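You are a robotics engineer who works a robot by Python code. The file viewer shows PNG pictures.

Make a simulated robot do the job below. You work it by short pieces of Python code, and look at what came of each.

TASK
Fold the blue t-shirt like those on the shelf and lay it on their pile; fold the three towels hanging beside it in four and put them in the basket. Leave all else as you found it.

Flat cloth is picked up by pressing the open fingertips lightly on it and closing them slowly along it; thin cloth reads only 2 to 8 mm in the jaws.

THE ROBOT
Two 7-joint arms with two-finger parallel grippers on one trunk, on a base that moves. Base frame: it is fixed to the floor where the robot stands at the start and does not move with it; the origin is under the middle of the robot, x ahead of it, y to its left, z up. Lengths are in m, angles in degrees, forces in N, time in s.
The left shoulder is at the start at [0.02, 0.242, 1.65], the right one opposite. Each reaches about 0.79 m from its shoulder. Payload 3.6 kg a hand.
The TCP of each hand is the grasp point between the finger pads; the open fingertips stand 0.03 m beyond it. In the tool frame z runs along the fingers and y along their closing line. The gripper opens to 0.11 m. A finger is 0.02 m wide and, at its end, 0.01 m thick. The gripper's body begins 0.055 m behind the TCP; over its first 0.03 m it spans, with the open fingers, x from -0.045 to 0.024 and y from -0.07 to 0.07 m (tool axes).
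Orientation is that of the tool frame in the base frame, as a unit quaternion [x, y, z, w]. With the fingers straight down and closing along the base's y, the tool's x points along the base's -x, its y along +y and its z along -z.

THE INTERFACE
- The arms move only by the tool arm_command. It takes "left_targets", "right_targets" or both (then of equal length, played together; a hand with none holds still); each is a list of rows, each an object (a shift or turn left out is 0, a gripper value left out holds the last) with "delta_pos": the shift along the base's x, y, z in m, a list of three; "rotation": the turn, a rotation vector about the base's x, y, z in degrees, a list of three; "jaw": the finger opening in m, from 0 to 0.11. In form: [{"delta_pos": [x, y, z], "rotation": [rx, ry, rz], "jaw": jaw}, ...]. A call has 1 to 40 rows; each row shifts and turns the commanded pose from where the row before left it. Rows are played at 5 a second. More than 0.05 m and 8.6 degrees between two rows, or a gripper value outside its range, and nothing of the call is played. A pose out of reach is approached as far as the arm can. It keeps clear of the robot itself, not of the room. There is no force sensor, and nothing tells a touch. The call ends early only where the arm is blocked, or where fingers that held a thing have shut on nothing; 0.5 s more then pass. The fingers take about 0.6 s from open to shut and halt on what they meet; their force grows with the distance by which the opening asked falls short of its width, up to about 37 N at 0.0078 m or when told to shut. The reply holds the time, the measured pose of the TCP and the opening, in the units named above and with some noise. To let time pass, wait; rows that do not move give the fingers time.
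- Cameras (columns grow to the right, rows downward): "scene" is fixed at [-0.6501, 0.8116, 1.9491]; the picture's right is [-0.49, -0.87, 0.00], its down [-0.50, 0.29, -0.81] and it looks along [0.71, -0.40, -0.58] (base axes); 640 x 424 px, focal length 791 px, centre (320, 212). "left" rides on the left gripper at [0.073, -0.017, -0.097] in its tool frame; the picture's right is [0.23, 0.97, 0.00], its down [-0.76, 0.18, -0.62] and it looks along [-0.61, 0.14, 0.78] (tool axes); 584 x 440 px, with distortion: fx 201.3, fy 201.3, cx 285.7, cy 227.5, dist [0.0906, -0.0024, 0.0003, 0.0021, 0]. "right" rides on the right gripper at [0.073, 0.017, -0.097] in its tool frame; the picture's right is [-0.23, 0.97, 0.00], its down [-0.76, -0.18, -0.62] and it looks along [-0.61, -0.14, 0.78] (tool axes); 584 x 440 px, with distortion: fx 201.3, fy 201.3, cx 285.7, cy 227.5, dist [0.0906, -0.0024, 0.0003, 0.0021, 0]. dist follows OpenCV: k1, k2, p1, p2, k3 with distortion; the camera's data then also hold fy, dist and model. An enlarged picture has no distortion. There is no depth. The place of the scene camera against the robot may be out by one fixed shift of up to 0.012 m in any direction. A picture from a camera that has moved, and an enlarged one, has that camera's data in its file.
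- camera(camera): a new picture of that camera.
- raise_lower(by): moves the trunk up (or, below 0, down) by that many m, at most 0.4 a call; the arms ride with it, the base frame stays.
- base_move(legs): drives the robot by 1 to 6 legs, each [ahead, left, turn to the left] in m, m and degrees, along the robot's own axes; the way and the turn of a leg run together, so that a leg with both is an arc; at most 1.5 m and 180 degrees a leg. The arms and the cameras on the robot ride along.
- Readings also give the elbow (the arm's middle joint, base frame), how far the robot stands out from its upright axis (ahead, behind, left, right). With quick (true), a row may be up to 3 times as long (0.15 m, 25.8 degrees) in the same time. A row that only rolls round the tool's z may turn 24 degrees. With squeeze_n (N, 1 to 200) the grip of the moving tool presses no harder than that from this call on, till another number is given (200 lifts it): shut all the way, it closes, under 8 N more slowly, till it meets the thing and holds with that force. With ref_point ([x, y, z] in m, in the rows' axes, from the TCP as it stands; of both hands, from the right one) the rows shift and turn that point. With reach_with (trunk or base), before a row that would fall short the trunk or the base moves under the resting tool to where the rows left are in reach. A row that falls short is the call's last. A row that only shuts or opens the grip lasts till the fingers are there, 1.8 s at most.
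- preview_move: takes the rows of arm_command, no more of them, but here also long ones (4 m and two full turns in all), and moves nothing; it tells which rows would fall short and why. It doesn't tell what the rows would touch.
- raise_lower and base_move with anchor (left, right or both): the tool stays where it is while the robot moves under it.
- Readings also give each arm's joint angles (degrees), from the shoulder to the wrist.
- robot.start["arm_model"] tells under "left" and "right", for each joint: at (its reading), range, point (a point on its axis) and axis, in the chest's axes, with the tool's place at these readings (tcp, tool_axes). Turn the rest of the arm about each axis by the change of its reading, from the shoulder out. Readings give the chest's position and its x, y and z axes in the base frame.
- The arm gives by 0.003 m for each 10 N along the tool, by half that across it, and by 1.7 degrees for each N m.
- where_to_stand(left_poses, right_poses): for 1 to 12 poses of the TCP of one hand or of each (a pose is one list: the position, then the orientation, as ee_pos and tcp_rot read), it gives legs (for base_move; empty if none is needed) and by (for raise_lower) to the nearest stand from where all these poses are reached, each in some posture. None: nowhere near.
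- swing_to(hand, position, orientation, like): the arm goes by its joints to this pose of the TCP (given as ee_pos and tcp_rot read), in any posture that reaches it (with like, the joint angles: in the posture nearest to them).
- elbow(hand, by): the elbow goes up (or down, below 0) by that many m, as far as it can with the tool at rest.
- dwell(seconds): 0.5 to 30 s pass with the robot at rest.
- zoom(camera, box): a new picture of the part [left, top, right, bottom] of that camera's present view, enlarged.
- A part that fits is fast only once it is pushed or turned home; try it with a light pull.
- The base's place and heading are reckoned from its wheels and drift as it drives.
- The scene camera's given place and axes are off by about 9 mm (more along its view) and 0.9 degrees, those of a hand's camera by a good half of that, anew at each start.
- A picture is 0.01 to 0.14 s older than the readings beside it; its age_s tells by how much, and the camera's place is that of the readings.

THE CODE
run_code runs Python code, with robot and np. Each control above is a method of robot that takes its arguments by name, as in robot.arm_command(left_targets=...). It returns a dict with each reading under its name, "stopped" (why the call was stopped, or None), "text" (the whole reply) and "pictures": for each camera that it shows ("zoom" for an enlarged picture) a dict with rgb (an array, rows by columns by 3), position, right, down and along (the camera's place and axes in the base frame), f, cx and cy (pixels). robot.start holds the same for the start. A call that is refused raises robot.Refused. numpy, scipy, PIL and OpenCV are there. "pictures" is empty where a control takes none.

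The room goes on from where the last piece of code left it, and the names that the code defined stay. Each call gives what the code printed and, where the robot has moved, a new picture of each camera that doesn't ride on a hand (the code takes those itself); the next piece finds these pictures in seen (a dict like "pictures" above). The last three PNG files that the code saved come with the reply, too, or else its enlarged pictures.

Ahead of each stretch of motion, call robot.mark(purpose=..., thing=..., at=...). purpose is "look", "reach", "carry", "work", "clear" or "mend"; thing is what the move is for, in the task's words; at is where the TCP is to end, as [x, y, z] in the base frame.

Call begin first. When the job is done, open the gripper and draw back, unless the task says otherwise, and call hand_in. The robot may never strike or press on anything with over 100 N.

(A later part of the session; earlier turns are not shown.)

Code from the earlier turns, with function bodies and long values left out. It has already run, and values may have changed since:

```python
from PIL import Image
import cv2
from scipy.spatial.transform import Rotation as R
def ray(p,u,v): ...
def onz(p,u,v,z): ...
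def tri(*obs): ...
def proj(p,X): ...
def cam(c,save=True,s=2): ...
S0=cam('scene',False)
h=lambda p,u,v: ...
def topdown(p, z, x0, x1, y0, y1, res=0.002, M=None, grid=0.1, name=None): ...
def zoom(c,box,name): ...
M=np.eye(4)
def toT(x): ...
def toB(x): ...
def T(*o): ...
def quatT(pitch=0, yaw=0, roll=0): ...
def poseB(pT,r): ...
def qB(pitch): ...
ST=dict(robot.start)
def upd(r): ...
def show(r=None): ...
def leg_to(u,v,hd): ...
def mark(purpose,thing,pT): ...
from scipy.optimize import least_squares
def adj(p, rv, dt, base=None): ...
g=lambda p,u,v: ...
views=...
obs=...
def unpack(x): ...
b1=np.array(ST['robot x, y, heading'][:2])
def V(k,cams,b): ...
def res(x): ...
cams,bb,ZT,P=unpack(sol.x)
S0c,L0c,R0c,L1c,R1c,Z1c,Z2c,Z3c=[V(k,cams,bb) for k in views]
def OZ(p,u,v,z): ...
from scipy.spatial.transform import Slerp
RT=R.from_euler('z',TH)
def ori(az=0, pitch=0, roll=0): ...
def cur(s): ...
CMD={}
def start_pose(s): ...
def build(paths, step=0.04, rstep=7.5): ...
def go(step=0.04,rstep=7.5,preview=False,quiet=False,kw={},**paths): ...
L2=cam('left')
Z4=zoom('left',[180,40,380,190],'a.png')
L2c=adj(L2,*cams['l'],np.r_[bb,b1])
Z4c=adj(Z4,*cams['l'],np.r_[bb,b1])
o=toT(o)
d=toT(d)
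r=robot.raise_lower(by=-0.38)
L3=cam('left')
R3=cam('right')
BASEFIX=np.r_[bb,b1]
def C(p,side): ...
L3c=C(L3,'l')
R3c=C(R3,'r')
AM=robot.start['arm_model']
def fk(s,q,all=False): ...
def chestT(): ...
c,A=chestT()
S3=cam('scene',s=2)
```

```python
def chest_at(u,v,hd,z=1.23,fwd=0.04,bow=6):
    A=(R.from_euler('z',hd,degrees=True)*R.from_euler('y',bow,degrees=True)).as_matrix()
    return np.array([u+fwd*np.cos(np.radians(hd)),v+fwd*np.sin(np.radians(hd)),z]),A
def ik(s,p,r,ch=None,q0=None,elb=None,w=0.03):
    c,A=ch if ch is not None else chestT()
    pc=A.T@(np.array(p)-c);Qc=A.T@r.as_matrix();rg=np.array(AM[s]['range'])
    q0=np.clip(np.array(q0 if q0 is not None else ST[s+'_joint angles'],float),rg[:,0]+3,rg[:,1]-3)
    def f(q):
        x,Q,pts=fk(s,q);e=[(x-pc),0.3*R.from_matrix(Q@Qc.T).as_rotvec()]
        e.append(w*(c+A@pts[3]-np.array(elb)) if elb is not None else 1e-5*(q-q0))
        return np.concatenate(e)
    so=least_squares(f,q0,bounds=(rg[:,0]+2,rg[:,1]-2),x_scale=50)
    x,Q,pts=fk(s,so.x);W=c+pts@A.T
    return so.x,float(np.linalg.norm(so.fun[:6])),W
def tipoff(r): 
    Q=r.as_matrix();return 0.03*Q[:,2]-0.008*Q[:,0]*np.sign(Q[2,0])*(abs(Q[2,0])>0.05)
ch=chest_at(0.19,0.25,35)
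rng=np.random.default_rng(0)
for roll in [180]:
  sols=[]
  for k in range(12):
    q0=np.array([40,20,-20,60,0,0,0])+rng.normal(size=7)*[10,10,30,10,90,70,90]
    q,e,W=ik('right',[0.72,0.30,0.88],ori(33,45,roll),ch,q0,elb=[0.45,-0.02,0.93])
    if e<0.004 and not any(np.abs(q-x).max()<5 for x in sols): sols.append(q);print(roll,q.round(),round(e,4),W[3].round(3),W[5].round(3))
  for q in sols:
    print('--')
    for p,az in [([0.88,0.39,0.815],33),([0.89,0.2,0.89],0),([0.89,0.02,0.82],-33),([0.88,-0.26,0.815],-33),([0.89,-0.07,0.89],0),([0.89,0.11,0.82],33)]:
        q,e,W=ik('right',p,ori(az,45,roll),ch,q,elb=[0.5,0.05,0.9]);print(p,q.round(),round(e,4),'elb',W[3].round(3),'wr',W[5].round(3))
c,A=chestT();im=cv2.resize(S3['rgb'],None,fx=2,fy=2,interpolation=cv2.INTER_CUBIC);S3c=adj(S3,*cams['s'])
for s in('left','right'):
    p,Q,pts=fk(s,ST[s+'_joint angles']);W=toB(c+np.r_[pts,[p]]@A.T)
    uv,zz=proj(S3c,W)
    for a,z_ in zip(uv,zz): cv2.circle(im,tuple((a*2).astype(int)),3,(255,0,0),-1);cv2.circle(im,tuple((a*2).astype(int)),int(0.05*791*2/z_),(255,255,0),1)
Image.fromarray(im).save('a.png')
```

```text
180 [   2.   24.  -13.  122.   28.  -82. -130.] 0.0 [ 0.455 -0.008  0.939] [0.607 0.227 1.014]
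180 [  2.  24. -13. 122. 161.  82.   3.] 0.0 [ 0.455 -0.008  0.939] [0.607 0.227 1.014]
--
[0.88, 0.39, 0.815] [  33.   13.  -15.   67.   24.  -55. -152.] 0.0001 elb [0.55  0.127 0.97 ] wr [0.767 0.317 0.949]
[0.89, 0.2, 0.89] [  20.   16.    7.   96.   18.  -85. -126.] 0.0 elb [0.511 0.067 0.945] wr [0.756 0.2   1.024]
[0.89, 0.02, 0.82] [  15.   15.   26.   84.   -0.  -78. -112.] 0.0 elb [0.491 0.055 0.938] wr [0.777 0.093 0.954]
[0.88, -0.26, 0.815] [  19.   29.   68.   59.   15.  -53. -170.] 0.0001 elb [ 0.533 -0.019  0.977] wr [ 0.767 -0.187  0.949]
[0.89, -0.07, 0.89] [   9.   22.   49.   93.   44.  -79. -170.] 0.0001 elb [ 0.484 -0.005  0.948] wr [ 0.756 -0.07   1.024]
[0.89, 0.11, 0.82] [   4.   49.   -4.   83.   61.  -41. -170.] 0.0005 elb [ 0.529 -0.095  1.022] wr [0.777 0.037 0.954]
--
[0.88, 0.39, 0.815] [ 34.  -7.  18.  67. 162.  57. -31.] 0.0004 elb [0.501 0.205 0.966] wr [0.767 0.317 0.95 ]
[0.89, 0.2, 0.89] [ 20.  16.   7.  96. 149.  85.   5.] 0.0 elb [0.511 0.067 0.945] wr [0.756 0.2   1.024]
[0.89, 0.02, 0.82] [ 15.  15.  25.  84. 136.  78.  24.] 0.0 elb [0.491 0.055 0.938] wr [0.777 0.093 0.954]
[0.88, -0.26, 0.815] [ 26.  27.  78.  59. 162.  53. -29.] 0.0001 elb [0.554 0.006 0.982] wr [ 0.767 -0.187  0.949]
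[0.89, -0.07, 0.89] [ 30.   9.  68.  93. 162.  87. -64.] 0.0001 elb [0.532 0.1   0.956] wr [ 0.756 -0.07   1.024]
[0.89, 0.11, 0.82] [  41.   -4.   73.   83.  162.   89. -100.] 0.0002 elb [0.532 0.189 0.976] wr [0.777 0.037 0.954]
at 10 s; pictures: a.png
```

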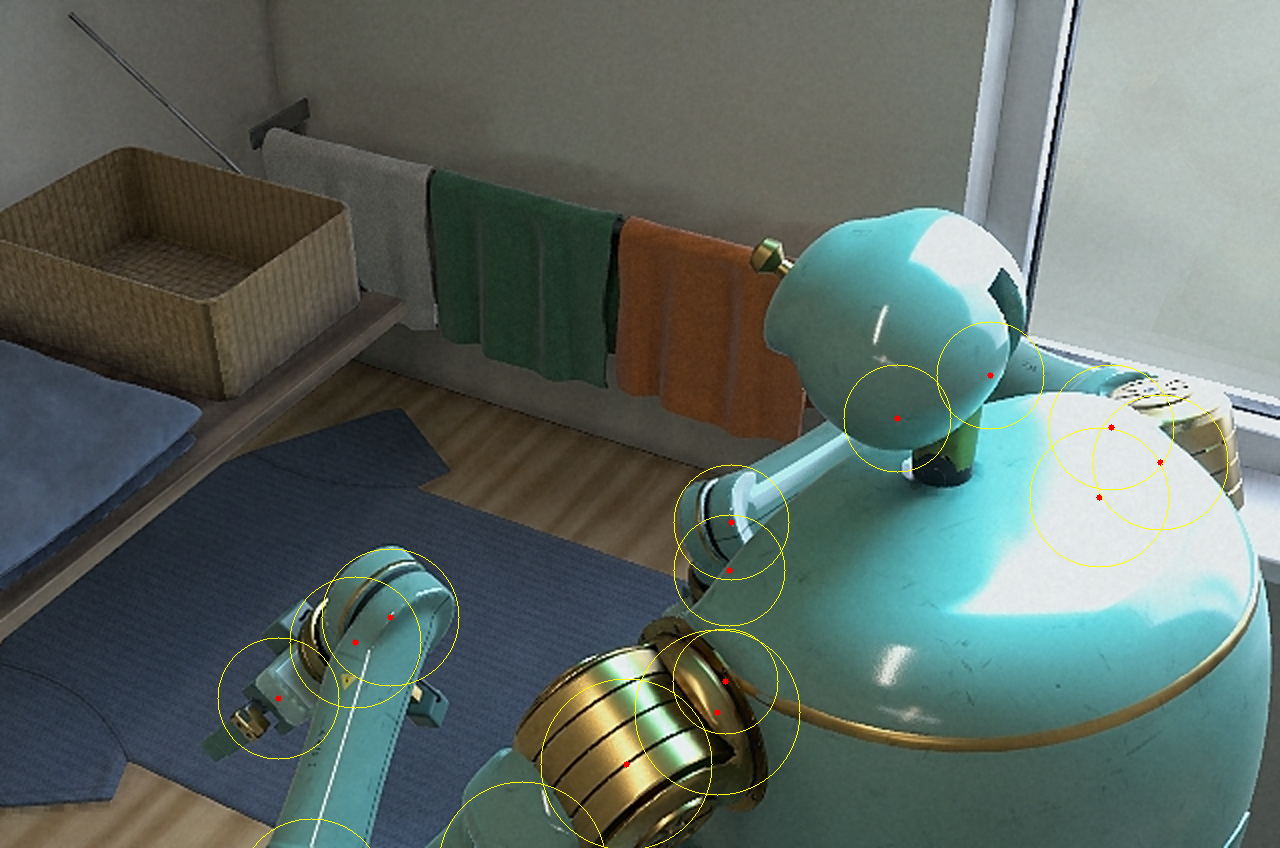

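```python
q=np.array([20,40,-40,120,60,-90,-100.])
for p,az in [([0.72,0.30,0.88],33),([0.88,0.39,0.815],33),([0.89,0.2,0.89],0),([0.89,0.02,0.82],-33),([0.85,-0.1,0.88],-33),([0.88,-0.26,0.815],-33),([0.89,-0.07,0.89],0),([0.89,0.11,0.82],33)]:
    q,e,W=ik('right',p,ori(az,45,180),ch,q,elb=[0.55,-0.2,1.0]);print(p,q.round(),round(e,4),'elb',W[3].round(3),'wr',W[5].round(3))
# pose relative to the present stand that becomes the pre-grasp after the base arc
def rel(p,r,frm,to):
    a=R.from_euler('z',to[2]-frm[2],degrees=True)
    return a.apply(np.array(p)-[frm[0],frm[1],0])+[to[0],to[1],0],a*r
def stand():
    b=ST['robot x, y, heading'];t=toT([b[0],b[1],0]);return (t[0],t[1],b[2]-31.3)
p,r=rel([0.72,0.30,0.92],ori(33,45,180),(0.19,0.25,35),stand());print(p)
for pr in [-1,1]:
    q0=cur('right')[1];mid=Slerp([0,1],R.concatenate([q0,r*R.from_euler('z',pr*20,degrees=True)]))(0.5)
    go(right=[((p+cur('right')[0])/2,mid,None),(p,r,None)],preview=True)
    qq=np.array(ST['right_joint angles'])
    for pp,rr in [((p+cur('right')[0])/2,mid),(p,r)]:
        qq,e,W=ik('right',pp,rr,q0=qq,elb=toT(ST['right_elbow']));print(pr,qq.round(),e,W[3].round(2))
```

```text
[0.72, 0.3, 0.88] [  17.   49.  -40.  122.   29.  -79. -100.] 0.0001 elb [ 0.558 -0.059  1.017] wr [0.607 0.227 1.014]
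[0.88, 0.39, 0.815] [  45.   30.  -52.   67.   32.  -49. -123.] 0.0003 elb [0.613 0.082 1.021] wr [0.767 0.316 0.949]
[0.89, 0.2, 0.89] [ 28.  49. -32.  96.  36. -83. -89.] 0.0002 elb [ 0.592 -0.039  1.037] wr [0.756 0.2   1.024]
[0.89, 0.02, 0.82] [ 14.  53. -23.  84.  32. -85. -65.] 0.0001 elb [ 0.561 -0.081  1.037] wr [0.777 0.093 0.954]
[0.85, -0.1, 0.88] [-20.  53.  19.  99.  36. -81. -82.] 0.0 elb [ 0.48  -0.154  1.055] wr [ 0.737 -0.027  1.014]
[0.88, -0.26, 0.815] [ -12.   53.   22.   59.   36.  -42. -119.] 0.0 elb [ 0.5   -0.141  1.051] wr [ 0.767 -0.187  0.949]
[0.89, -0.07, 0.89] [ -19.   52.   26.   93.   50.  -55. -136.] 0.0 elb [ 0.479 -0.151  1.05 ] wr [ 0.756 -0.07   1.024]
[0.89, 0.11, 0.82] [   5.   55.  -12.   83.   60.  -35. -165.] 0.0001 elb [ 0.542 -0.106  1.044] wr [0.777 0.037 0.954]
[ 0.33991351 -0.15852456  0.92      ]
25 rows; right hand would fall short: row 22, 23, 24, 25 (row 22: the arm would meet the robot's body; short by 0.004 m and 4.0 degrees; another posture of the arm reaches the last pose; with reach_with the robot looks for a place from which the rows are in reach)
-1 [ 58.  56. -86. 123.  59. -64. 170.] 0.00018982231231194548 [ 0.01 -0.25  1.15]
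-1 [  98.   45. -145.  120.  162.   70.  107.] 0.014885625437778393 [ 0.09 -0.25  1.26]
25 rows; every row is in reach
1 [  74.   32. -104.  116.   82. -119.   56.] 2.3090778319865054e-05 [ 0.14 -0.2   1.16]
1 [  97.   47. -140.  119.   26.  -68.  -42.] 0.00014448186243650967 [ 0.08 -0.26  1.26]
at 10 s; pictures: scene
```

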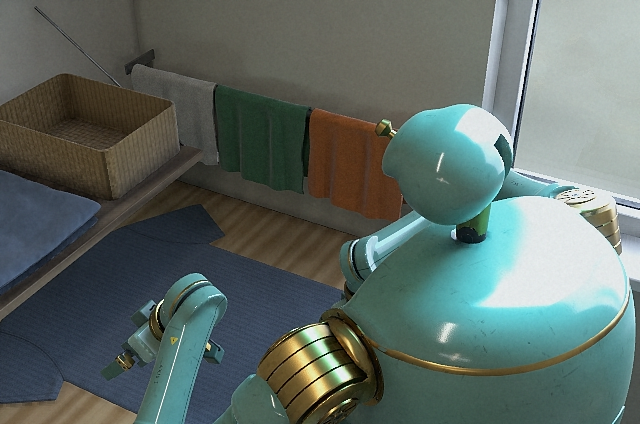

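```python
p,r=rel([0.72,0.30,0.93],ori(33,45,180),(0.19,0.25,35),stand())
qg,e,W=ik('right',p,r,q0=[17,49,-40,122,29,-79,-100],elb=rel([0.55,-0.2,1.0],r,(0.19,0.25,35),stand())[0]);print(qg.round(),e)
def jpath(s,q1,n=8):
    c,A=chestT();q0=np.array(ST[s+'_joint angles'])
    for t in np.linspace(0,1,n):
        x,Q,pts=fk(s,q0+(np.array(q1)-q0)*t);print((c+A@x).round(2),(A@Q)[:,2].round(1),'elb',(c+A@pts[3]).round(2),'wr',(c+A@pts[5]).round(2))
jpath('right',qg)
```

```text
[  16.   46.  -36.  121.   32.  -81. -104.] 0.00012790436131546054
[0.3  0.05 0.91] [-0. -0. -1.] elb [ 0.16 -0.19  1.15] wr [0.3  0.06 1.1 ]
[0.32 0.06 0.91] [ 0.1  0.1 -1. ] elb [ 0.13 -0.19  1.13] wr [0.3  0.05 1.1 ]
[0.34 0.05 0.92] [ 0.3  0.1 -1. ] elb [ 0.11 -0.19  1.1 ] wr [0.29 0.03 1.1 ]
[0.36 0.03 0.92] [ 0.4  0.1 -0.9] elb [ 0.08 -0.19  1.08] wr [0.29 0.01 1.09]
[ 0.37 -0.01  0.92] [ 0.5  0.1 -0.9] elb [ 0.04 -0.19  1.06] wr [ 0.27 -0.02  1.09]
[ 0.37 -0.05  0.92] [ 0.6 -0.  -0.8] elb [ 0.01 -0.19  1.05] wr [ 0.26 -0.04  1.08]
[ 0.36 -0.1   0.92] [ 0.6 -0.2 -0.8] elb [-0.02 -0.19  1.05] wr [ 0.24 -0.07  1.07]
[ 0.34 -0.16  0.93] [ 0.6 -0.3 -0.7] elb [-0.06 -0.18  1.05] wr [ 0.22 -0.1   1.06]
at 10 s; pictures: none, as the robot has not moved
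```

```python
def swing(s,p,r,like):
    o=robot.swing_to(hand=s,position=[float(x) for x in toB(p)],orientation=[float(x) for x in (RT*r).as_quat()],like=[float(x) for x in like]);CMD.pop(s,None);show(o);return o
def drive(u,v,hd,**k):
    o=robot.base_move(legs=[leg_to(u,v,hd)],**k);CMD.clear();show(o);return o
def lift(by,**k):
    o=robot.raise_lower(by=by,**k);CMD.clear();show(o);return o
mark('reach','blue t-shirt',[0.72,0.30,0.89])
swing('right',p,r,qg)
lift(-0.04)
drive(0.185,0.25,35)
L4=cam('left');R4=cam('right')
```

```text
t 14.6 base T [0.032 0.275] hd -25.0 chest [0.056 0.262 1.269] bow 4.8 out [0.5, 0.32, 0.51, 0.53] travel [-0.383, 0.38]
  left [0.56  0.359 1.04 ] z [ 0.67  0.   -0.75] y [0. 1. 0.] jaw 0.11 elb [0.353 0.6   1.043] [23.9, 39.8, -24.1, 133.0, 61.5, -134.0, 108.4]
  right [ 0.34  -0.159  0.93 ] z [ 0.63 -0.32 -0.71] y [-0.46 -0.89  0.  ] jaw 0.11 elb [-0.054 -0.188  1.049] [17.3, 46.2, -37.4, 120.8, 32.3, -81.0, -102.8]
t 15.7 base T [0.032 0.276] hd -25.0 chest [0.065 0.258 1.23 ] bow 6.4 out [0.5, 0.32, 0.37, 0.55] travel [-0.343, 0.42]
  left [0.56  0.359 1.   ] z [ 0.67 -0.   -0.74] y [0. 1. 0.] jaw 0.11 elb [0.273 0.47  0.928] [15.7, 7.5, -2.4, 135.0, 38.8, -134.9, 72.0]
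  right [ 0.34  -0.158  0.89 ] z [ 0.63 -0.32 -0.71] y [-0.46 -0.89 -0.  ] jaw 0.11 elb [-0.039 -0.222  1.045] [27.2, 53.5, -50.7, 122.5, 31.4, -79.6, -91.8]
t 18.9 base T [0.181 0.25 ] hd 34.2 chest [0.214 0.272 1.23 ] bow 6.4 out [0.5, 0.31, 0.37, 0.55] travel [-0.344, 0.419]
  left [0.38  0.749 1.   ] z [ 0.34  0.57 -0.74] y [-0.86  0.51  0.  ] jaw 0.11 elb [0.137 0.56  0.928] [15.7, 7.6, -2.5, 135.0, 38.8, -134.9, 72.2]
  right [0.713 0.295 0.89 ] z [ 0.6   0.38 -0.71] y [ 0.53 -0.85 -0.  ] jaw 0.11 elb [ 0.574 -0.063  1.045] [27.1, 53.6, -50.6, 122.6, 31.4, -79.6, -91.8]
at 19 s; pictures: scene, left.png, right.png
```

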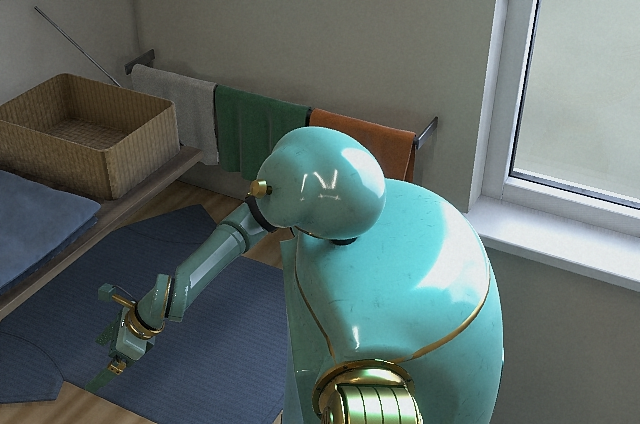

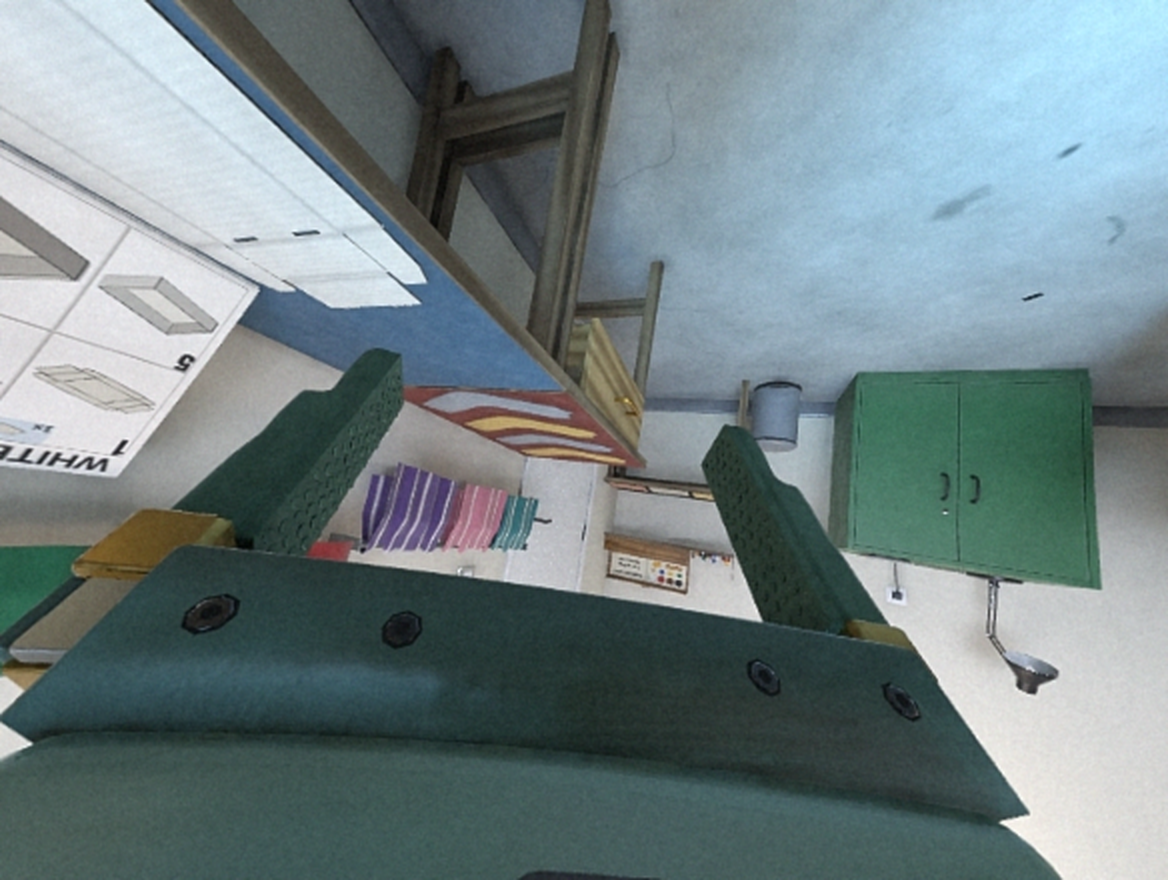

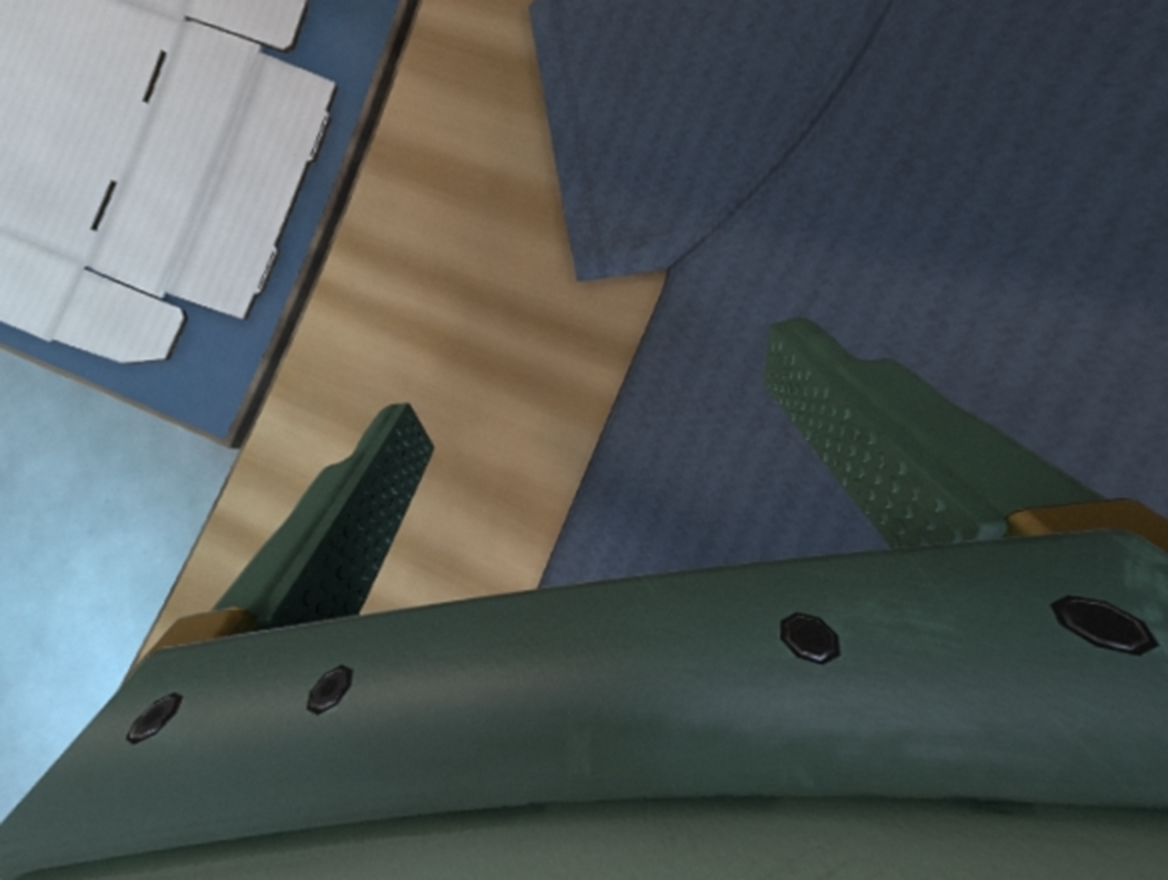

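```python
BASEFIX=None
R4c=C(R4,'r')
print(OZ(*h(R4c,579,281),0.787),OZ(*h(R4c,668,269),0.787))
mark('reach','blue t-shirt',[0.885,0.39,0.815])
go(right=[([0.875,0.385,0.85],ori(33,45,180),0.045)])
R5=cam('right');R5c=C(R5,'r')
```

```text
[0.806 0.346 0.787] [0.826 0.302 0.787]
t 20.4 base T [0.181 0.25 ] hd 34.2 chest [0.214 0.272 1.23 ] bow 6.4 out [0.68, 0.31, 0.37, 0.47] travel [-0.344, 0.419]
  left [0.381 0.749 1.   ] z [ 0.34  0.57 -0.74] y [-0.86  0.51  0.  ] jaw 0.11 elb [0.137 0.56  0.928] [15.7, 7.6, -2.5, 135.0, 38.8, -134.9, 72.2]
  right [0.875 0.385 0.85 ] z [ 0.59  0.38 -0.71] y [ 0.54 -0.84  0.  ] jaw 0.045 elb [0.618 0.068 1.043] [50.2, 34.0, -56.9, 72.7, 37.4, -53.8, -120.0]
NOTE ["right joints allow a turn about the tool's z of: [260.0, -120.0]"]
at 20 s; pictures: scene, right.png
```

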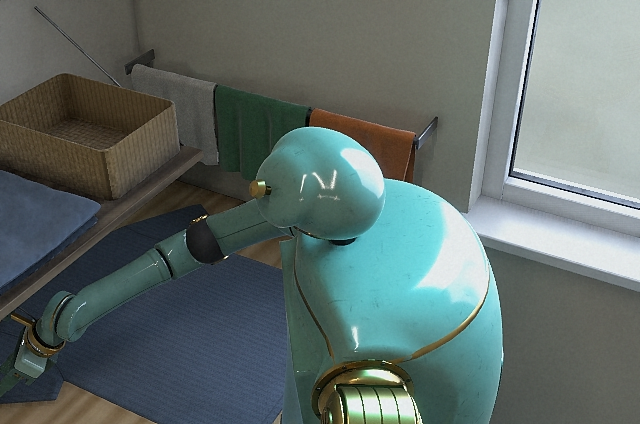

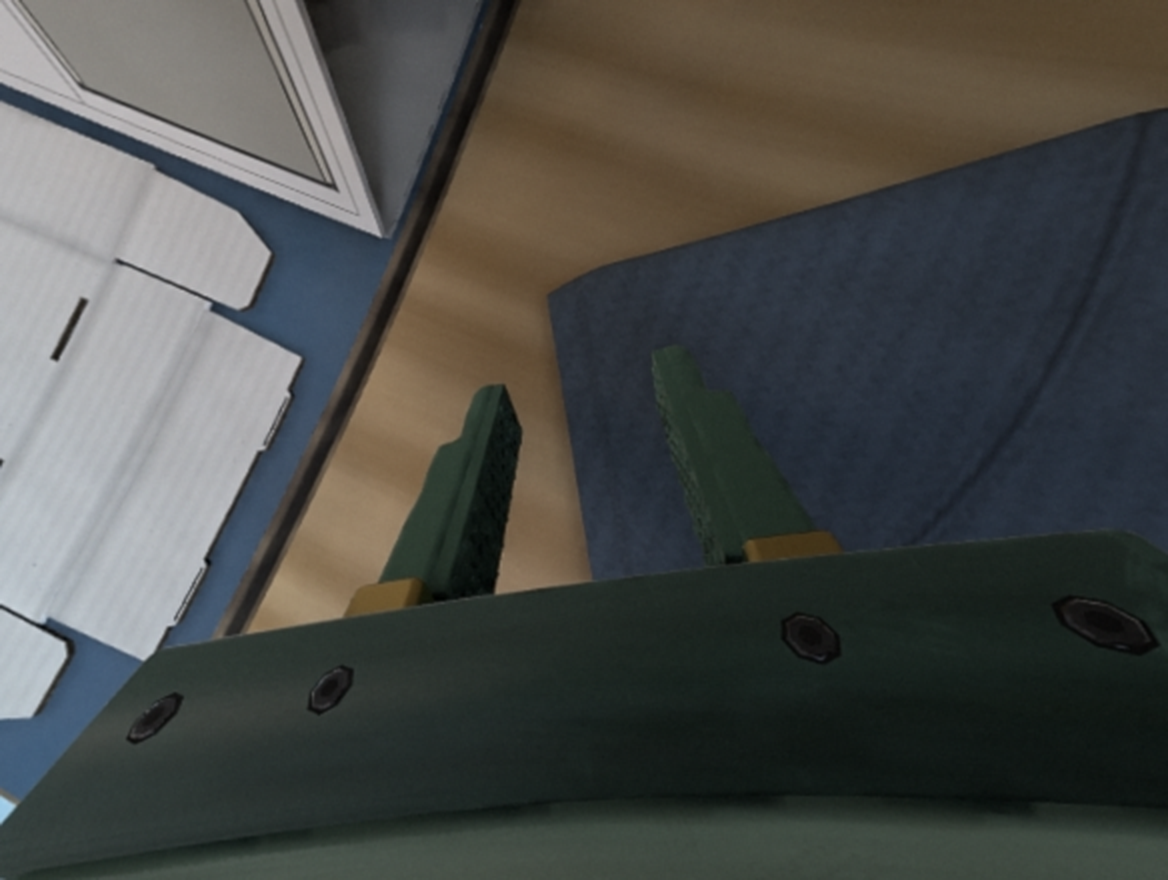

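```python
print('tip',T(h(R4c,530,8),h(R5c,548,296)))
print('card corner',T(h(R4c,335,82),h(R5c,303,358)),T(h(R4c,247,318),h(R5c,143,660)))
def fingers(p,s):
    t,r=cur(s);Q=r.as_matrix();j=ST[s+'_grip_width'];out=[]
    for sy in(-1,1):
        for sx in(-1,1): out.append(toB(t+Q@[sx*0.01,sy*j/2,0.03]))
    return proj(p,np.array(out))[0]*2+.5
print(fingers(R5,'right').round(),fingers(R5c,'right').round())
a=topdown(R4c,0.787,0.75,1.05,0.15,0.55,M=M,res=0.0005,grid=0.05);b=topdown(R5c,0.787,0.75,1.05,0.15,0.55,M=M,res=0.0005,grid=0.05)
Image.fromarray(np.hstack([a,b])).save('a.png')
```

```text
tip (array([0.939, 0.433, 0.787]), [0.0005, 0.0005])
card corner (array([0.868, 0.534, 0.789]), [0.0008, 0.0008]) (array([0.716, 0.534, 0.789]), [0.0031, 0.0031])
[[519. 432.]
 [502. 387.]
 [635. 409.]
 [627. 360.]] [[514. 429.]
 [495. 382.]
 [635. 405.]
 [627. 353.]]
at 20 s; pictures: a.png
```

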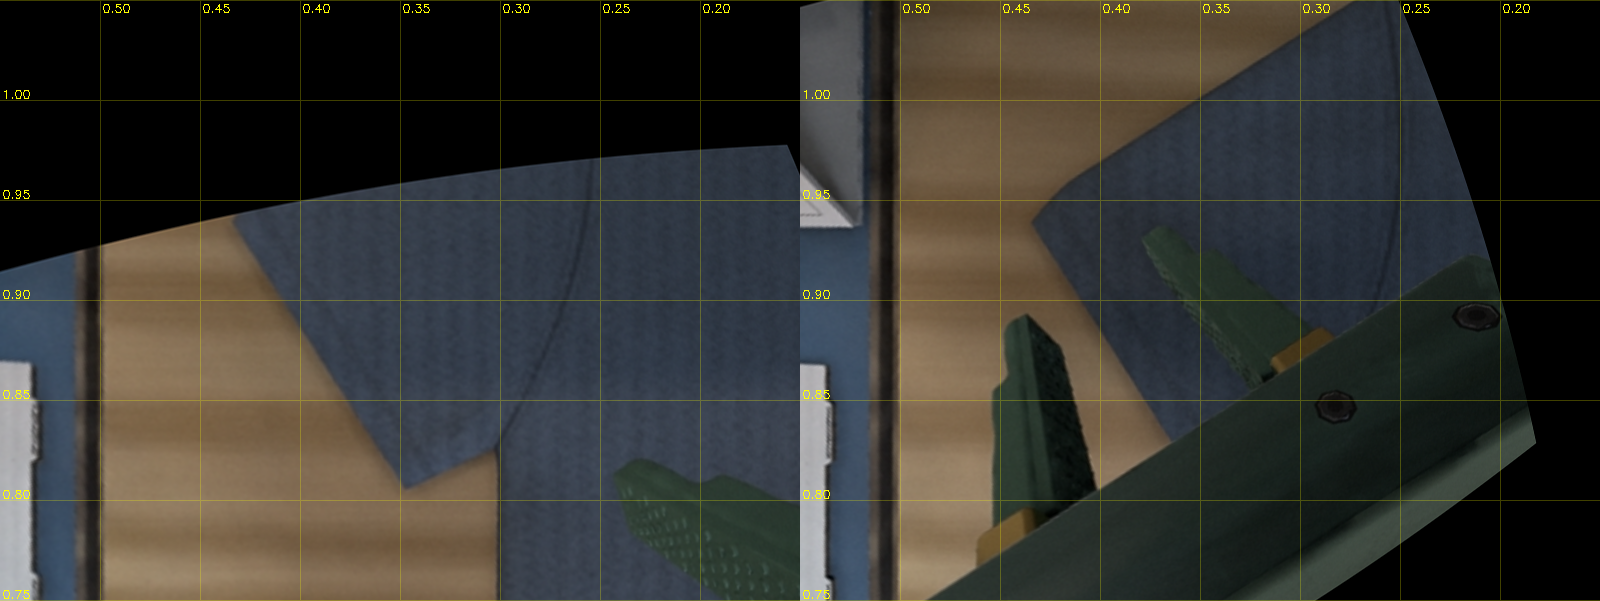

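```python
def toolcam(p,s):
    t,r=cur(s);Q=r.as_matrix()
    q=dict(p);q.update(position=Q.T@(toT(p['position'])-t),right=Q.T@toT(p['right']),down=Q.T@toT(p['down']),along=Q.T@toT(p['along']));return q
TC={'right':toolcam(R5,'right'),'left':toolcam(L4,'left')}
for j in(0.11,0.045):
    print(j,(proj(TC['right'],np.array([[sx*0.01,sy*j/2,0.03] for sy in(-1,1) for sx in(-1,1)]))[0]*2+.5).round().tolist())
print((proj(TC['left'],np.array([[sx*0.01,sy*.055,0.03] for sy in(-1,1) for sx in(-1,1)]))[0]*2+.5).round().tolist())
Zf=zoom('right',[220,150,380,270],'a.png')
```

```text
0.11 [[440.0, 447.0], [416.0, 405.0], [727.0, 391.0], [728.0, 337.0]]
0.045 [[519.0, 432.0], [502.0, 387.0], [635.0, 409.0], [627.0, 360.0]]
[[415.0, 391.0], [414.0, 337.0], [702.0, 446.0], [726.0, 403.0]]
at 20 s; pictures: a.png
```

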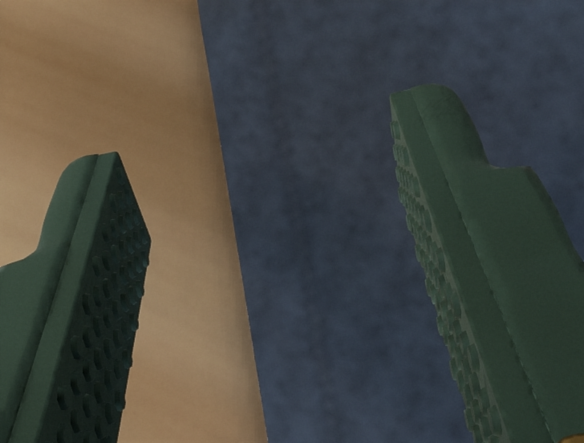

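```python
fo={'r':[(0.11,-1,-1,433,446),(0.11,1,-1,409,404),(0.11,-1,1,764,383),(0.11,1,1,767,325),
         (0.045,-1,-1,(220+ (151-292)/3.6917+80)*2+.5,(210+(241-221.5)/3.6917)*2+.5),(0.045,1,-1,(300+(117-292)/3.6917)*2,(210+(152-221.5)/3.6917)*2),(0.045,1,1,(300+(390-292)/3.6917)*2,(210+(96-221.5)/3.6917)*2)],
    'l':[(0.11,-1,-1,402,402),(0.11,1,-1,402,353),(0.11,-1,1,702,466),(0.11,1,1,725,426)]}
print(Zf['rgb'].shape,Zf['f'])
# zoom picture has no distortion: use its own model for the 0.045 points
TZ=toolcam(Zf,'right')
fo={'r':[(TC['right'],)+o[:3]+(o[3]/2-.25,o[4]/2-.25) for o in fo['r'][:4]]+[(TZ,0.045,-1,-1,151,241),(TZ,0.045,1,-1,117,152),(TZ,0.045,1,1,390,96)],
    'l':[(TC['left'],)+o[:3]+(o[3]/2-.25,o[4]/2-.25) for o in fo['l']]}
views.update({'L2':(L2,'l',1),'L3':(L3,'l',1),'R3':(R3,'r',1),'R4':(R4,'r',2),'R5':(R5,'r',2)})
obs['hemR'][1].append(g('R3',434,573));obs['slvLtip'][1].extend([g('L3',620,323),g('R4',530,8),g('R5',548,296)])
obs['slvLlow'][1].extend([g('L3',574,237),g('R4',579,281)]);obs['armL'][1].extend([g('R4',668,269),g('L3',527,240)])
obs['pileFR']=(0,[('Z1',239,131),g('L2',386,121)]);obs['card']=(0,[g('R4',335,82),g('R5',303,358),g('L3',720,313),g('L1',705,411)])
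names=list(obs);b2=np.array(ST['robot x, y, heading'][:2])
def V(k,cams,b):
    p,c,s=views[k];return adj(p,*cams[c],None if s==0 else np.r_[b[:3],b1] if s==1 else np.r_[b[3:6],b2])
def unpack(x):
    return {'s':(x[0:3],x[3:6]),'l':(x[6:9],x[9:12]),'r':(x[12:15],x[15:18])},x[18:24],x[24],x[25:28],x[28:].reshape(-1,3)
def res(x):
    cams,b,z,fg,P=unpack(x);out=[]
    for n,X in zip(names,P):
        on,ob=obs[n]
        if on: out.append([(X[2]-z)/0.001])
        for k,u,v in ob:
            p=V(k,cams,b);sc=p['f']/(791 if views[k][1]=='s' else 201)
            out.append((proj(p,X)[0][0]-[u,v])/(0.8*sc))
    for c in fo:
        for p,j,sx,sy,u,v in fo[c]:
            out.append((proj(adj(p,*cams[c]),[sx*fg[1],sy*(j/2+fg[2]),fg[0]])[0][0]-[u,v])/(0.6*p['f']/201))
    out+= [cams['s'][0]/0.009,cams['s'][1]/0.008,cams['l'][0]/0.006,cams['l'][1]/[.004,.004,.008],cams['r'][0]/0.006,cams['r'][1]/[.004,.004,.008],b/np.array([.005,.005,.008,.01,.01,.015]),(fg-[.03,.01,0])/[.004,.002,.001]]
    return np.concatenate(out)
P0=np.array([tri(*[(views[k][0],u,v) for k,u,v in obs[n][1]])[0] for n in names])
sol=least_squares(res,np.r_[np.zeros(24),0.787,.03,.01,0,P0.ravel()],loss='soft_l1')
cams2,bb2,ZT,fg,P=unpack(sol.x)
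print(sol.cost,ZT,bb2.round(4),fg.round(4),{k:(np.degrees(a).round(2),b.round(4)) for k,(a,b) in cams2.items()})
for n,X in zip(names,P):print(n,toT(X).round(3))
print(sol.fun[-49:-27].round(1))
```

```text
(443, 584, 3) 746.9
32.62254022570264 0.7821830240928519 [-0.0015  0.0028 -0.0019 -0.0063  0.0013  0.0071] [0.0281 0.0092 0.0007] {'s': (array([0.18, 0.66, 0.35]), array([ 0.0003, -0.0048, -0.002 ])), 'l': (array([ 0.06, -0.13, -0.68]), array([ 0.0025, -0.0052,  0.0021])), 'r': (array([ 0.03,  0.38, -0.33]), array([-0.0049,  0.0003,  0.0149]))}
hemR [ 0.411 -0.185  0.783]
hemL [0.405 0.312 0.782]
slvLlow [0.798 0.361 0.782]
slvLtip [0.93  0.449 0.782]
armL [0.819 0.317 0.782]
armR [ 0.824 -0.183  0.782]
slvRlow [ 0.807 -0.227  0.782]
slvRtip [ 0.939 -0.31   0.782]
tabR [ 0.394 -0.384  0.782]
pileFRlow [0.758 0.212 1.129]
shelfFR [ 0.733 -0.078  1.125]
pileFR [0.746 0.206 1.158]
card [0.859 0.549 0.782]
[ 0.4  0.6 -0.3 -1.  -0.2  0.4  1.7  1.2 -0.9 -1.4  0.1  0.  -0.6 -0.2
  0.7  1.  -0.6  1.1  0.3 -2.5 -0.  -1.4]
at 20 s; pictures: none, as the robot has not moved
```

```python
cams=cams2;ZT=0.782
R5c=C(R5,'r');R4c=C(R4,'r')
tip=OZ(*h(R5c,548,296),ZT);low=OZ(*h(R4c,579,281),ZT);arm=OZ(*h(R4c,668,269),ZT);print(tip,low,arm,OZ(*h(R5c,592,578),ZT))
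def tcp_for(contact,r,z=None):
    Q=r.as_matrix();off=0.028*Q[:,2]-0.009*Q[:,0]*np.clip(Q[2,0]/0.15,-1,1)
    return np.array(contact,float)-off
e=(low-tip);e/=np.linalg.norm(e);n=np.array([-e[1],e[0],0]);print(e,n)
G=tip+e*0.054+n*(0.0225+0.008);print('grasp',G)
r=ori(33,45,180);pg=tcp_for(G,r);print(pg)
def touch(sides,z0,zmin,dz=0.002,lag=0.0012):
    # sink in small steps till the measured height lags the command
    act=list(sides);log={s:[] for s in sides}
    while act:
        go(quiet=True,**{s:[(CMD[s][0]-[0,0,dz],None,None)] for s in act})
        for s in list(act):
            d=cur(s)[0][2]-CMD[s][0][2];log[s].append((round(CMD[s][0][2],4),round(d,4)))
            if d-z0[s]>lag or CMD[s][0][2]<=zmin[s]: act.remove(s)
    print(log)
go(right=[(pg+[0,0,0.006],r,None)],step=0.025)
d0=cur('right')[0][2]-CMD['right'][0][2];print(d0)
touch(['right'],{'right':d0},{'right':pg[2]-0.008},dz=0.003)
show();R6=cam('right')
```

```text
[0.936 0.439 0.782] [0.804 0.352 0.782] [0.824 0.309 0.782] [0.829 0.371 0.782]
[-0.8349582  -0.55031336  0.        ] [ 0.55031336 -0.8349582   0.        ]
grasp [0.90769681 0.38381685 0.782     ]
[0.89642925 0.37649961 0.80816295]
t 21.2 base T [0.181 0.25 ] hd 34.2 chest [0.214 0.272 1.23 ] bow 6.4 out [0.69, 0.31, 0.37, 0.45] travel [-0.344, 0.419]
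  left [0.381 0.749 1.   ] z [ 0.34  0.57 -0.74] y [-0.86  0.51  0.  ] jaw 0.11 elb [0.137 0.56  0.928] [15.7, 7.6, -2.5, 135.0, 38.8, -134.9, 72.2]
  right [0.897 0.377 0.815] z [ 0.59  0.38 -0.71] y [ 0.54 -0.84  0.  ] jaw 0.045 elb [0.617 0.086 1.04 ] [51.3, 30.7, -59.0, 60.1, 36.3, -42.7, -126.3]
NOTE ["right joints allow a turn about the tool's z of: [360.0, -120.0]"]
0.0005370490960975305
NOTE ["right joints allow a turn about the tool's z of: [360.0, -120.0]"]
NOTE ["right joints allow a turn about the tool's z of: [360.0, -120.0]"]
{'right': [(np.float64(0.8112), np.float64(0.0016)), (np.float64(0.8082), np.float64(0.0043))]}
t 22.1 base T [0.181 0.25 ] hd 34.2 chest [0.213 0.272 1.231] bow 6.3 out [0.69, 0.31, 0.37, 0.45] travel [-0.344, 0.419]
  left [0.38  0.749 1.   ] z [ 0.34  0.57 -0.74] y [-0.86  0.51  0.  ] jaw 0.11 elb [0.137 0.56  0.928] [15.7, 7.6, -2.5, 135.0, 38.8, -134.8, 72.2]
  right [0.897 0.377 0.812] z [ 0.6   0.38 -0.7 ] y [ 0.54 -0.84  0.  ] jaw 0.045 elb [0.616 0.088 1.039] [51.2, 30.3, -59.0, 59.2, 35.6, -41.7, -126.3]
at 22 s; pictures: scene, right.png
```

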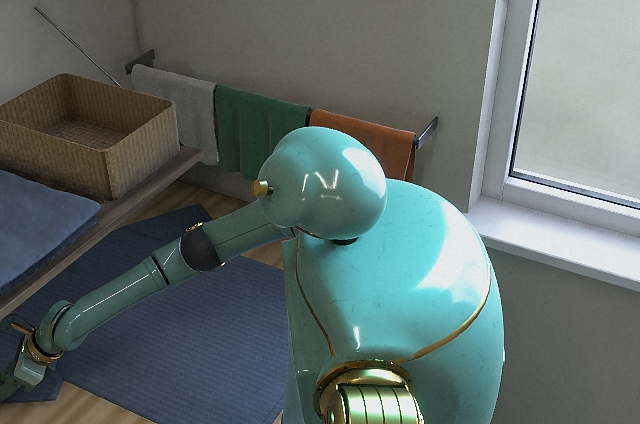

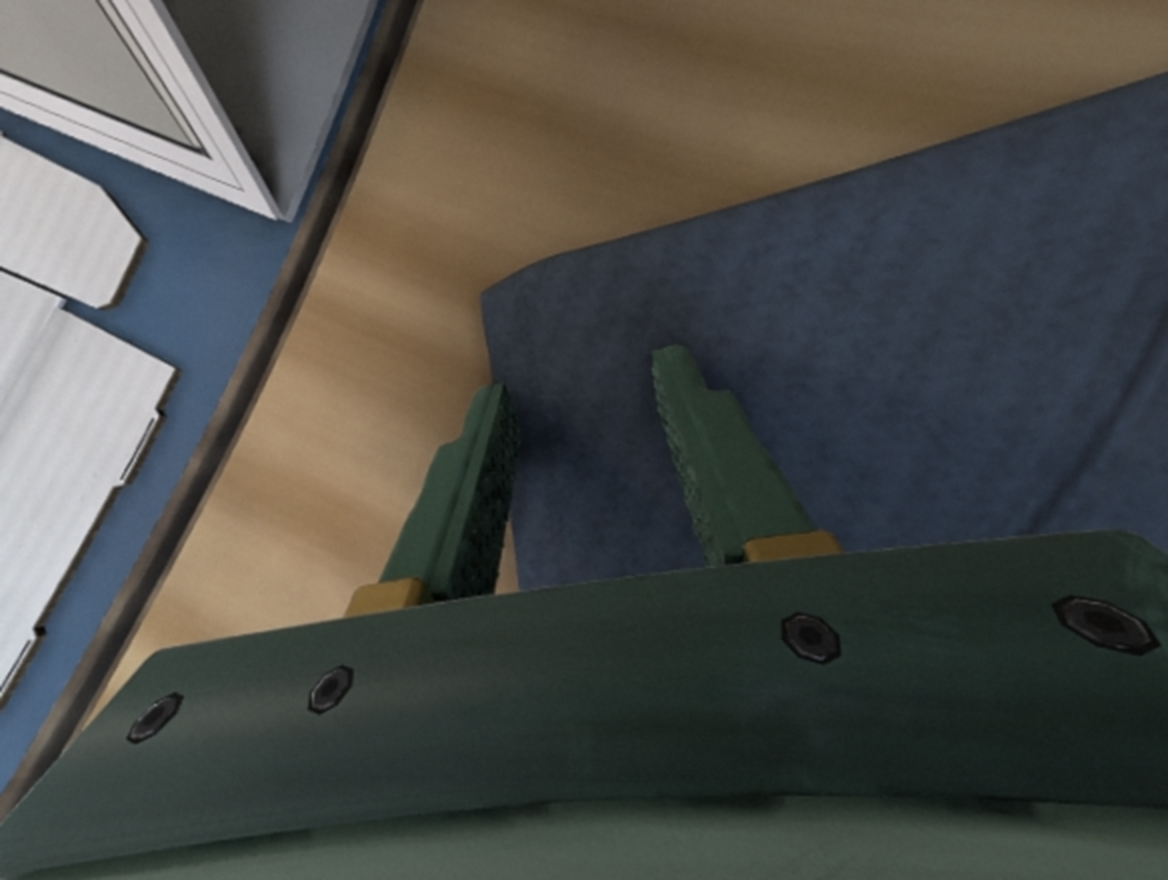

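```python
_go=go
def go(**k):
    import io,contextlib
    b=io.StringIO()
    with contextlib.redirect_stdout(b): r=_go(**k)
    for l in b.getvalue().split('\n'):
        if l and not (l.startswith('NOTE') and l.count('joints allow')==l.count('", ')+1): print(l)
    return r
go(right=[(CMD['right'][0]+[0,0,0.001],None,0.0,8),(None,None,None,2)])
mark('work','blue t-shirt',[0.90,0.02,0.825])
go(right=[(CMD['right'][0]+[0,-0.012,0.035],None,None,3)])
R7=cam('right')
```

```text
t 25.2 base T [0.181 0.25 ] hd 34.2 chest [0.214 0.272 1.23 ] bow 6.4 out [0.69, 0.31, 0.37, 0.45] travel [-0.344, 0.419]
  left [0.38  0.749 1.   ] z [ 0.34  0.57 -0.74] y [-0.86  0.51  0.  ] jaw 0.11 elb [0.137 0.56  0.928] [15.7, 7.6, -2.5, 135.0, 38.8, -134.9, 72.2]
  right [0.897 0.377 0.813] z [ 0.59  0.39 -0.7 ] y [ 0.55 -0.84 -0.  ] jaw 0.0036 elb [0.616 0.086 1.039] [51.2, 30.7, -59.2, 59.5, 36.0, -41.5, -126.8]
t 26.2 base T [0.181 0.25 ] hd 34.2 chest [0.214 0.272 1.23 ] bow 6.4 out [0.68, 0.31, 0.37, 0.48] travel [-0.344, 0.419]
  left [0.381 0.749 1.   ] z [ 0.34  0.57 -0.74] y [-0.86  0.51  0.  ] jaw 0.11 elb [0.138 0.56  0.928] [15.7, 7.6, -2.5, 135.0, 38.8, -134.9, 72.2]
  right [0.896 0.364 0.845] z [ 0.59  0.38 -0.71] y [ 0.55 -0.84  0.  ] jaw 0.0036 elb [0.623 0.061 1.05 ] [51.5, 35.9, -58.3, 68.6, 40.2, -48.0, -125.1]
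at 26 s; pictures: scene, right.png
```

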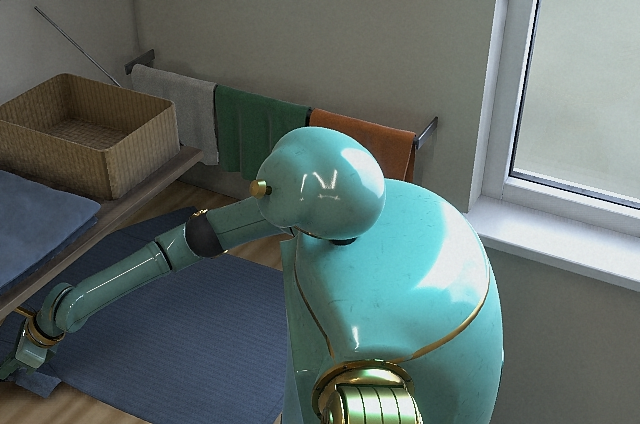

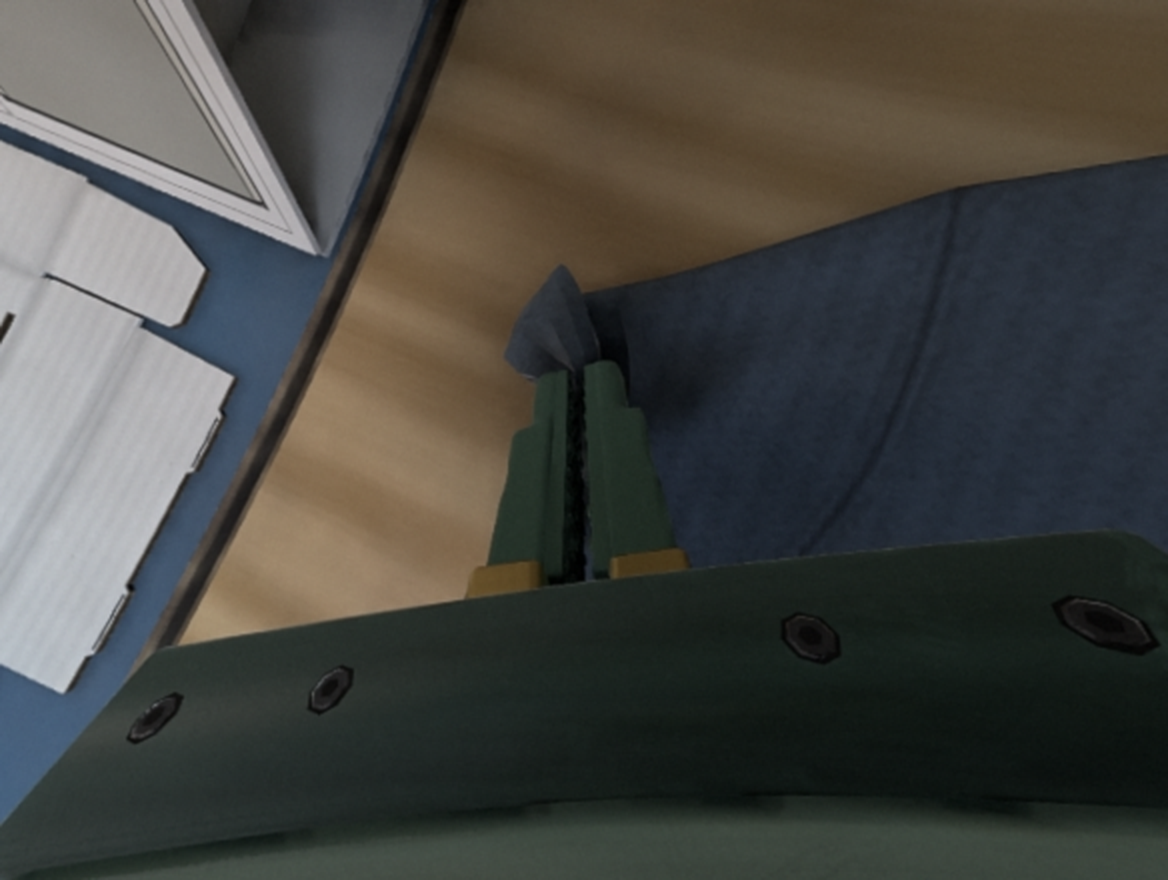

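```python
def SC(p): return adj(p,*cams['s'])
S=cam('scene',False)
a=topdown(SC(S0),ZT,0.35,1.15,-0.42,0.5,M=M,res=0.0013,grid=0.05);b=topdown(SC(S),ZT,0.35,1.15,-0.42,0.5,M=M,res=0.0013,grid=0.05)
Image.fromarray(np.hstack([a,b])).save('a.png')
topdown(C(R7,'r'),ZT,0.8,1.15,0.05,0.55,M=M,res=0.0007,grid=0.05,name='b.png');
```

```text
at 26 s; pictures: a.png, b.png
```

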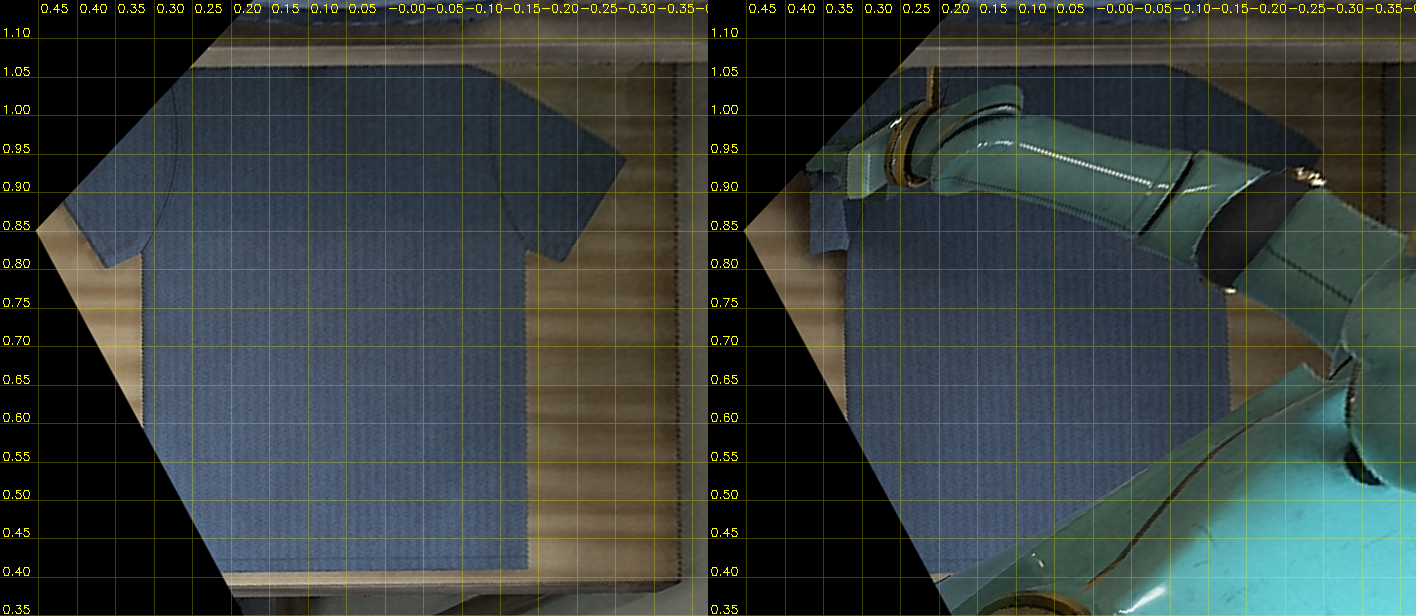

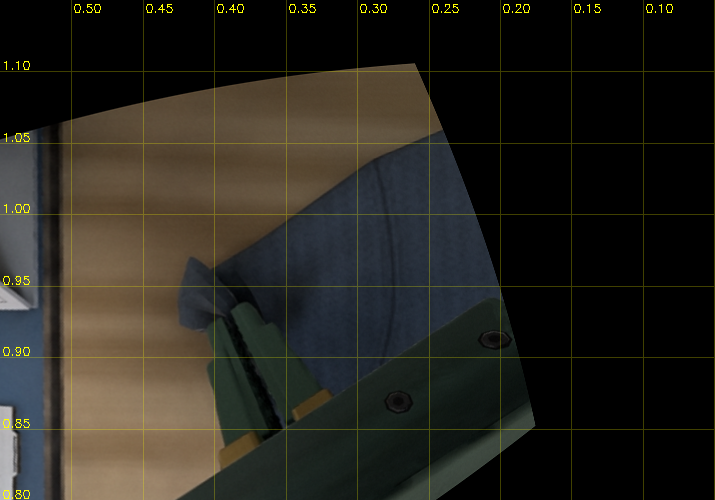

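```python
def W(c,az,pitch,roll=180,jaw=None,n=1):
    r=ori(az,pitch,roll);return (tcp_for(c,r),r,jaw,n)
path=[W([0.915,0.31,0.855],22,52),W([0.92,0.21,0.872],2,55),W([0.925,0.12,0.855],-16,52),W([0.925,0.065,0.822],-28,47)]
go(right=path,step=0.03,preview=True)
go(right=path,step=0.03)
R8=cam('right');S=cam('scene')
```

```text
13 rows; every row is in reach
t 29.5 base T [0.181 0.25 ] hd 34.2 chest [0.214 0.272 1.23 ] bow 6.4 out [0.54, 0.31, 0.37, 0.59] travel [-0.344, 0.419]
  left [0.381 0.749 1.   ] z [ 0.34  0.57 -0.74] y [-0.86  0.51  0.  ] jaw 0.11 elb [0.138 0.56  0.927] [15.8, 7.5, -2.5, 135.1, 38.9, -135.1, 72.1]
  right [0.913 0.072 0.848] z [ 0.64 -0.35 -0.68] y [-0.47 -0.88  0.  ] jaw 0.0036 elb [ 0.576 -0.048  1.035] [27.1, 49.1, -29.7, 80.8, 30.6, -86.5, -69.9]
at 30 s; pictures: scene, right.png, scene.png
```

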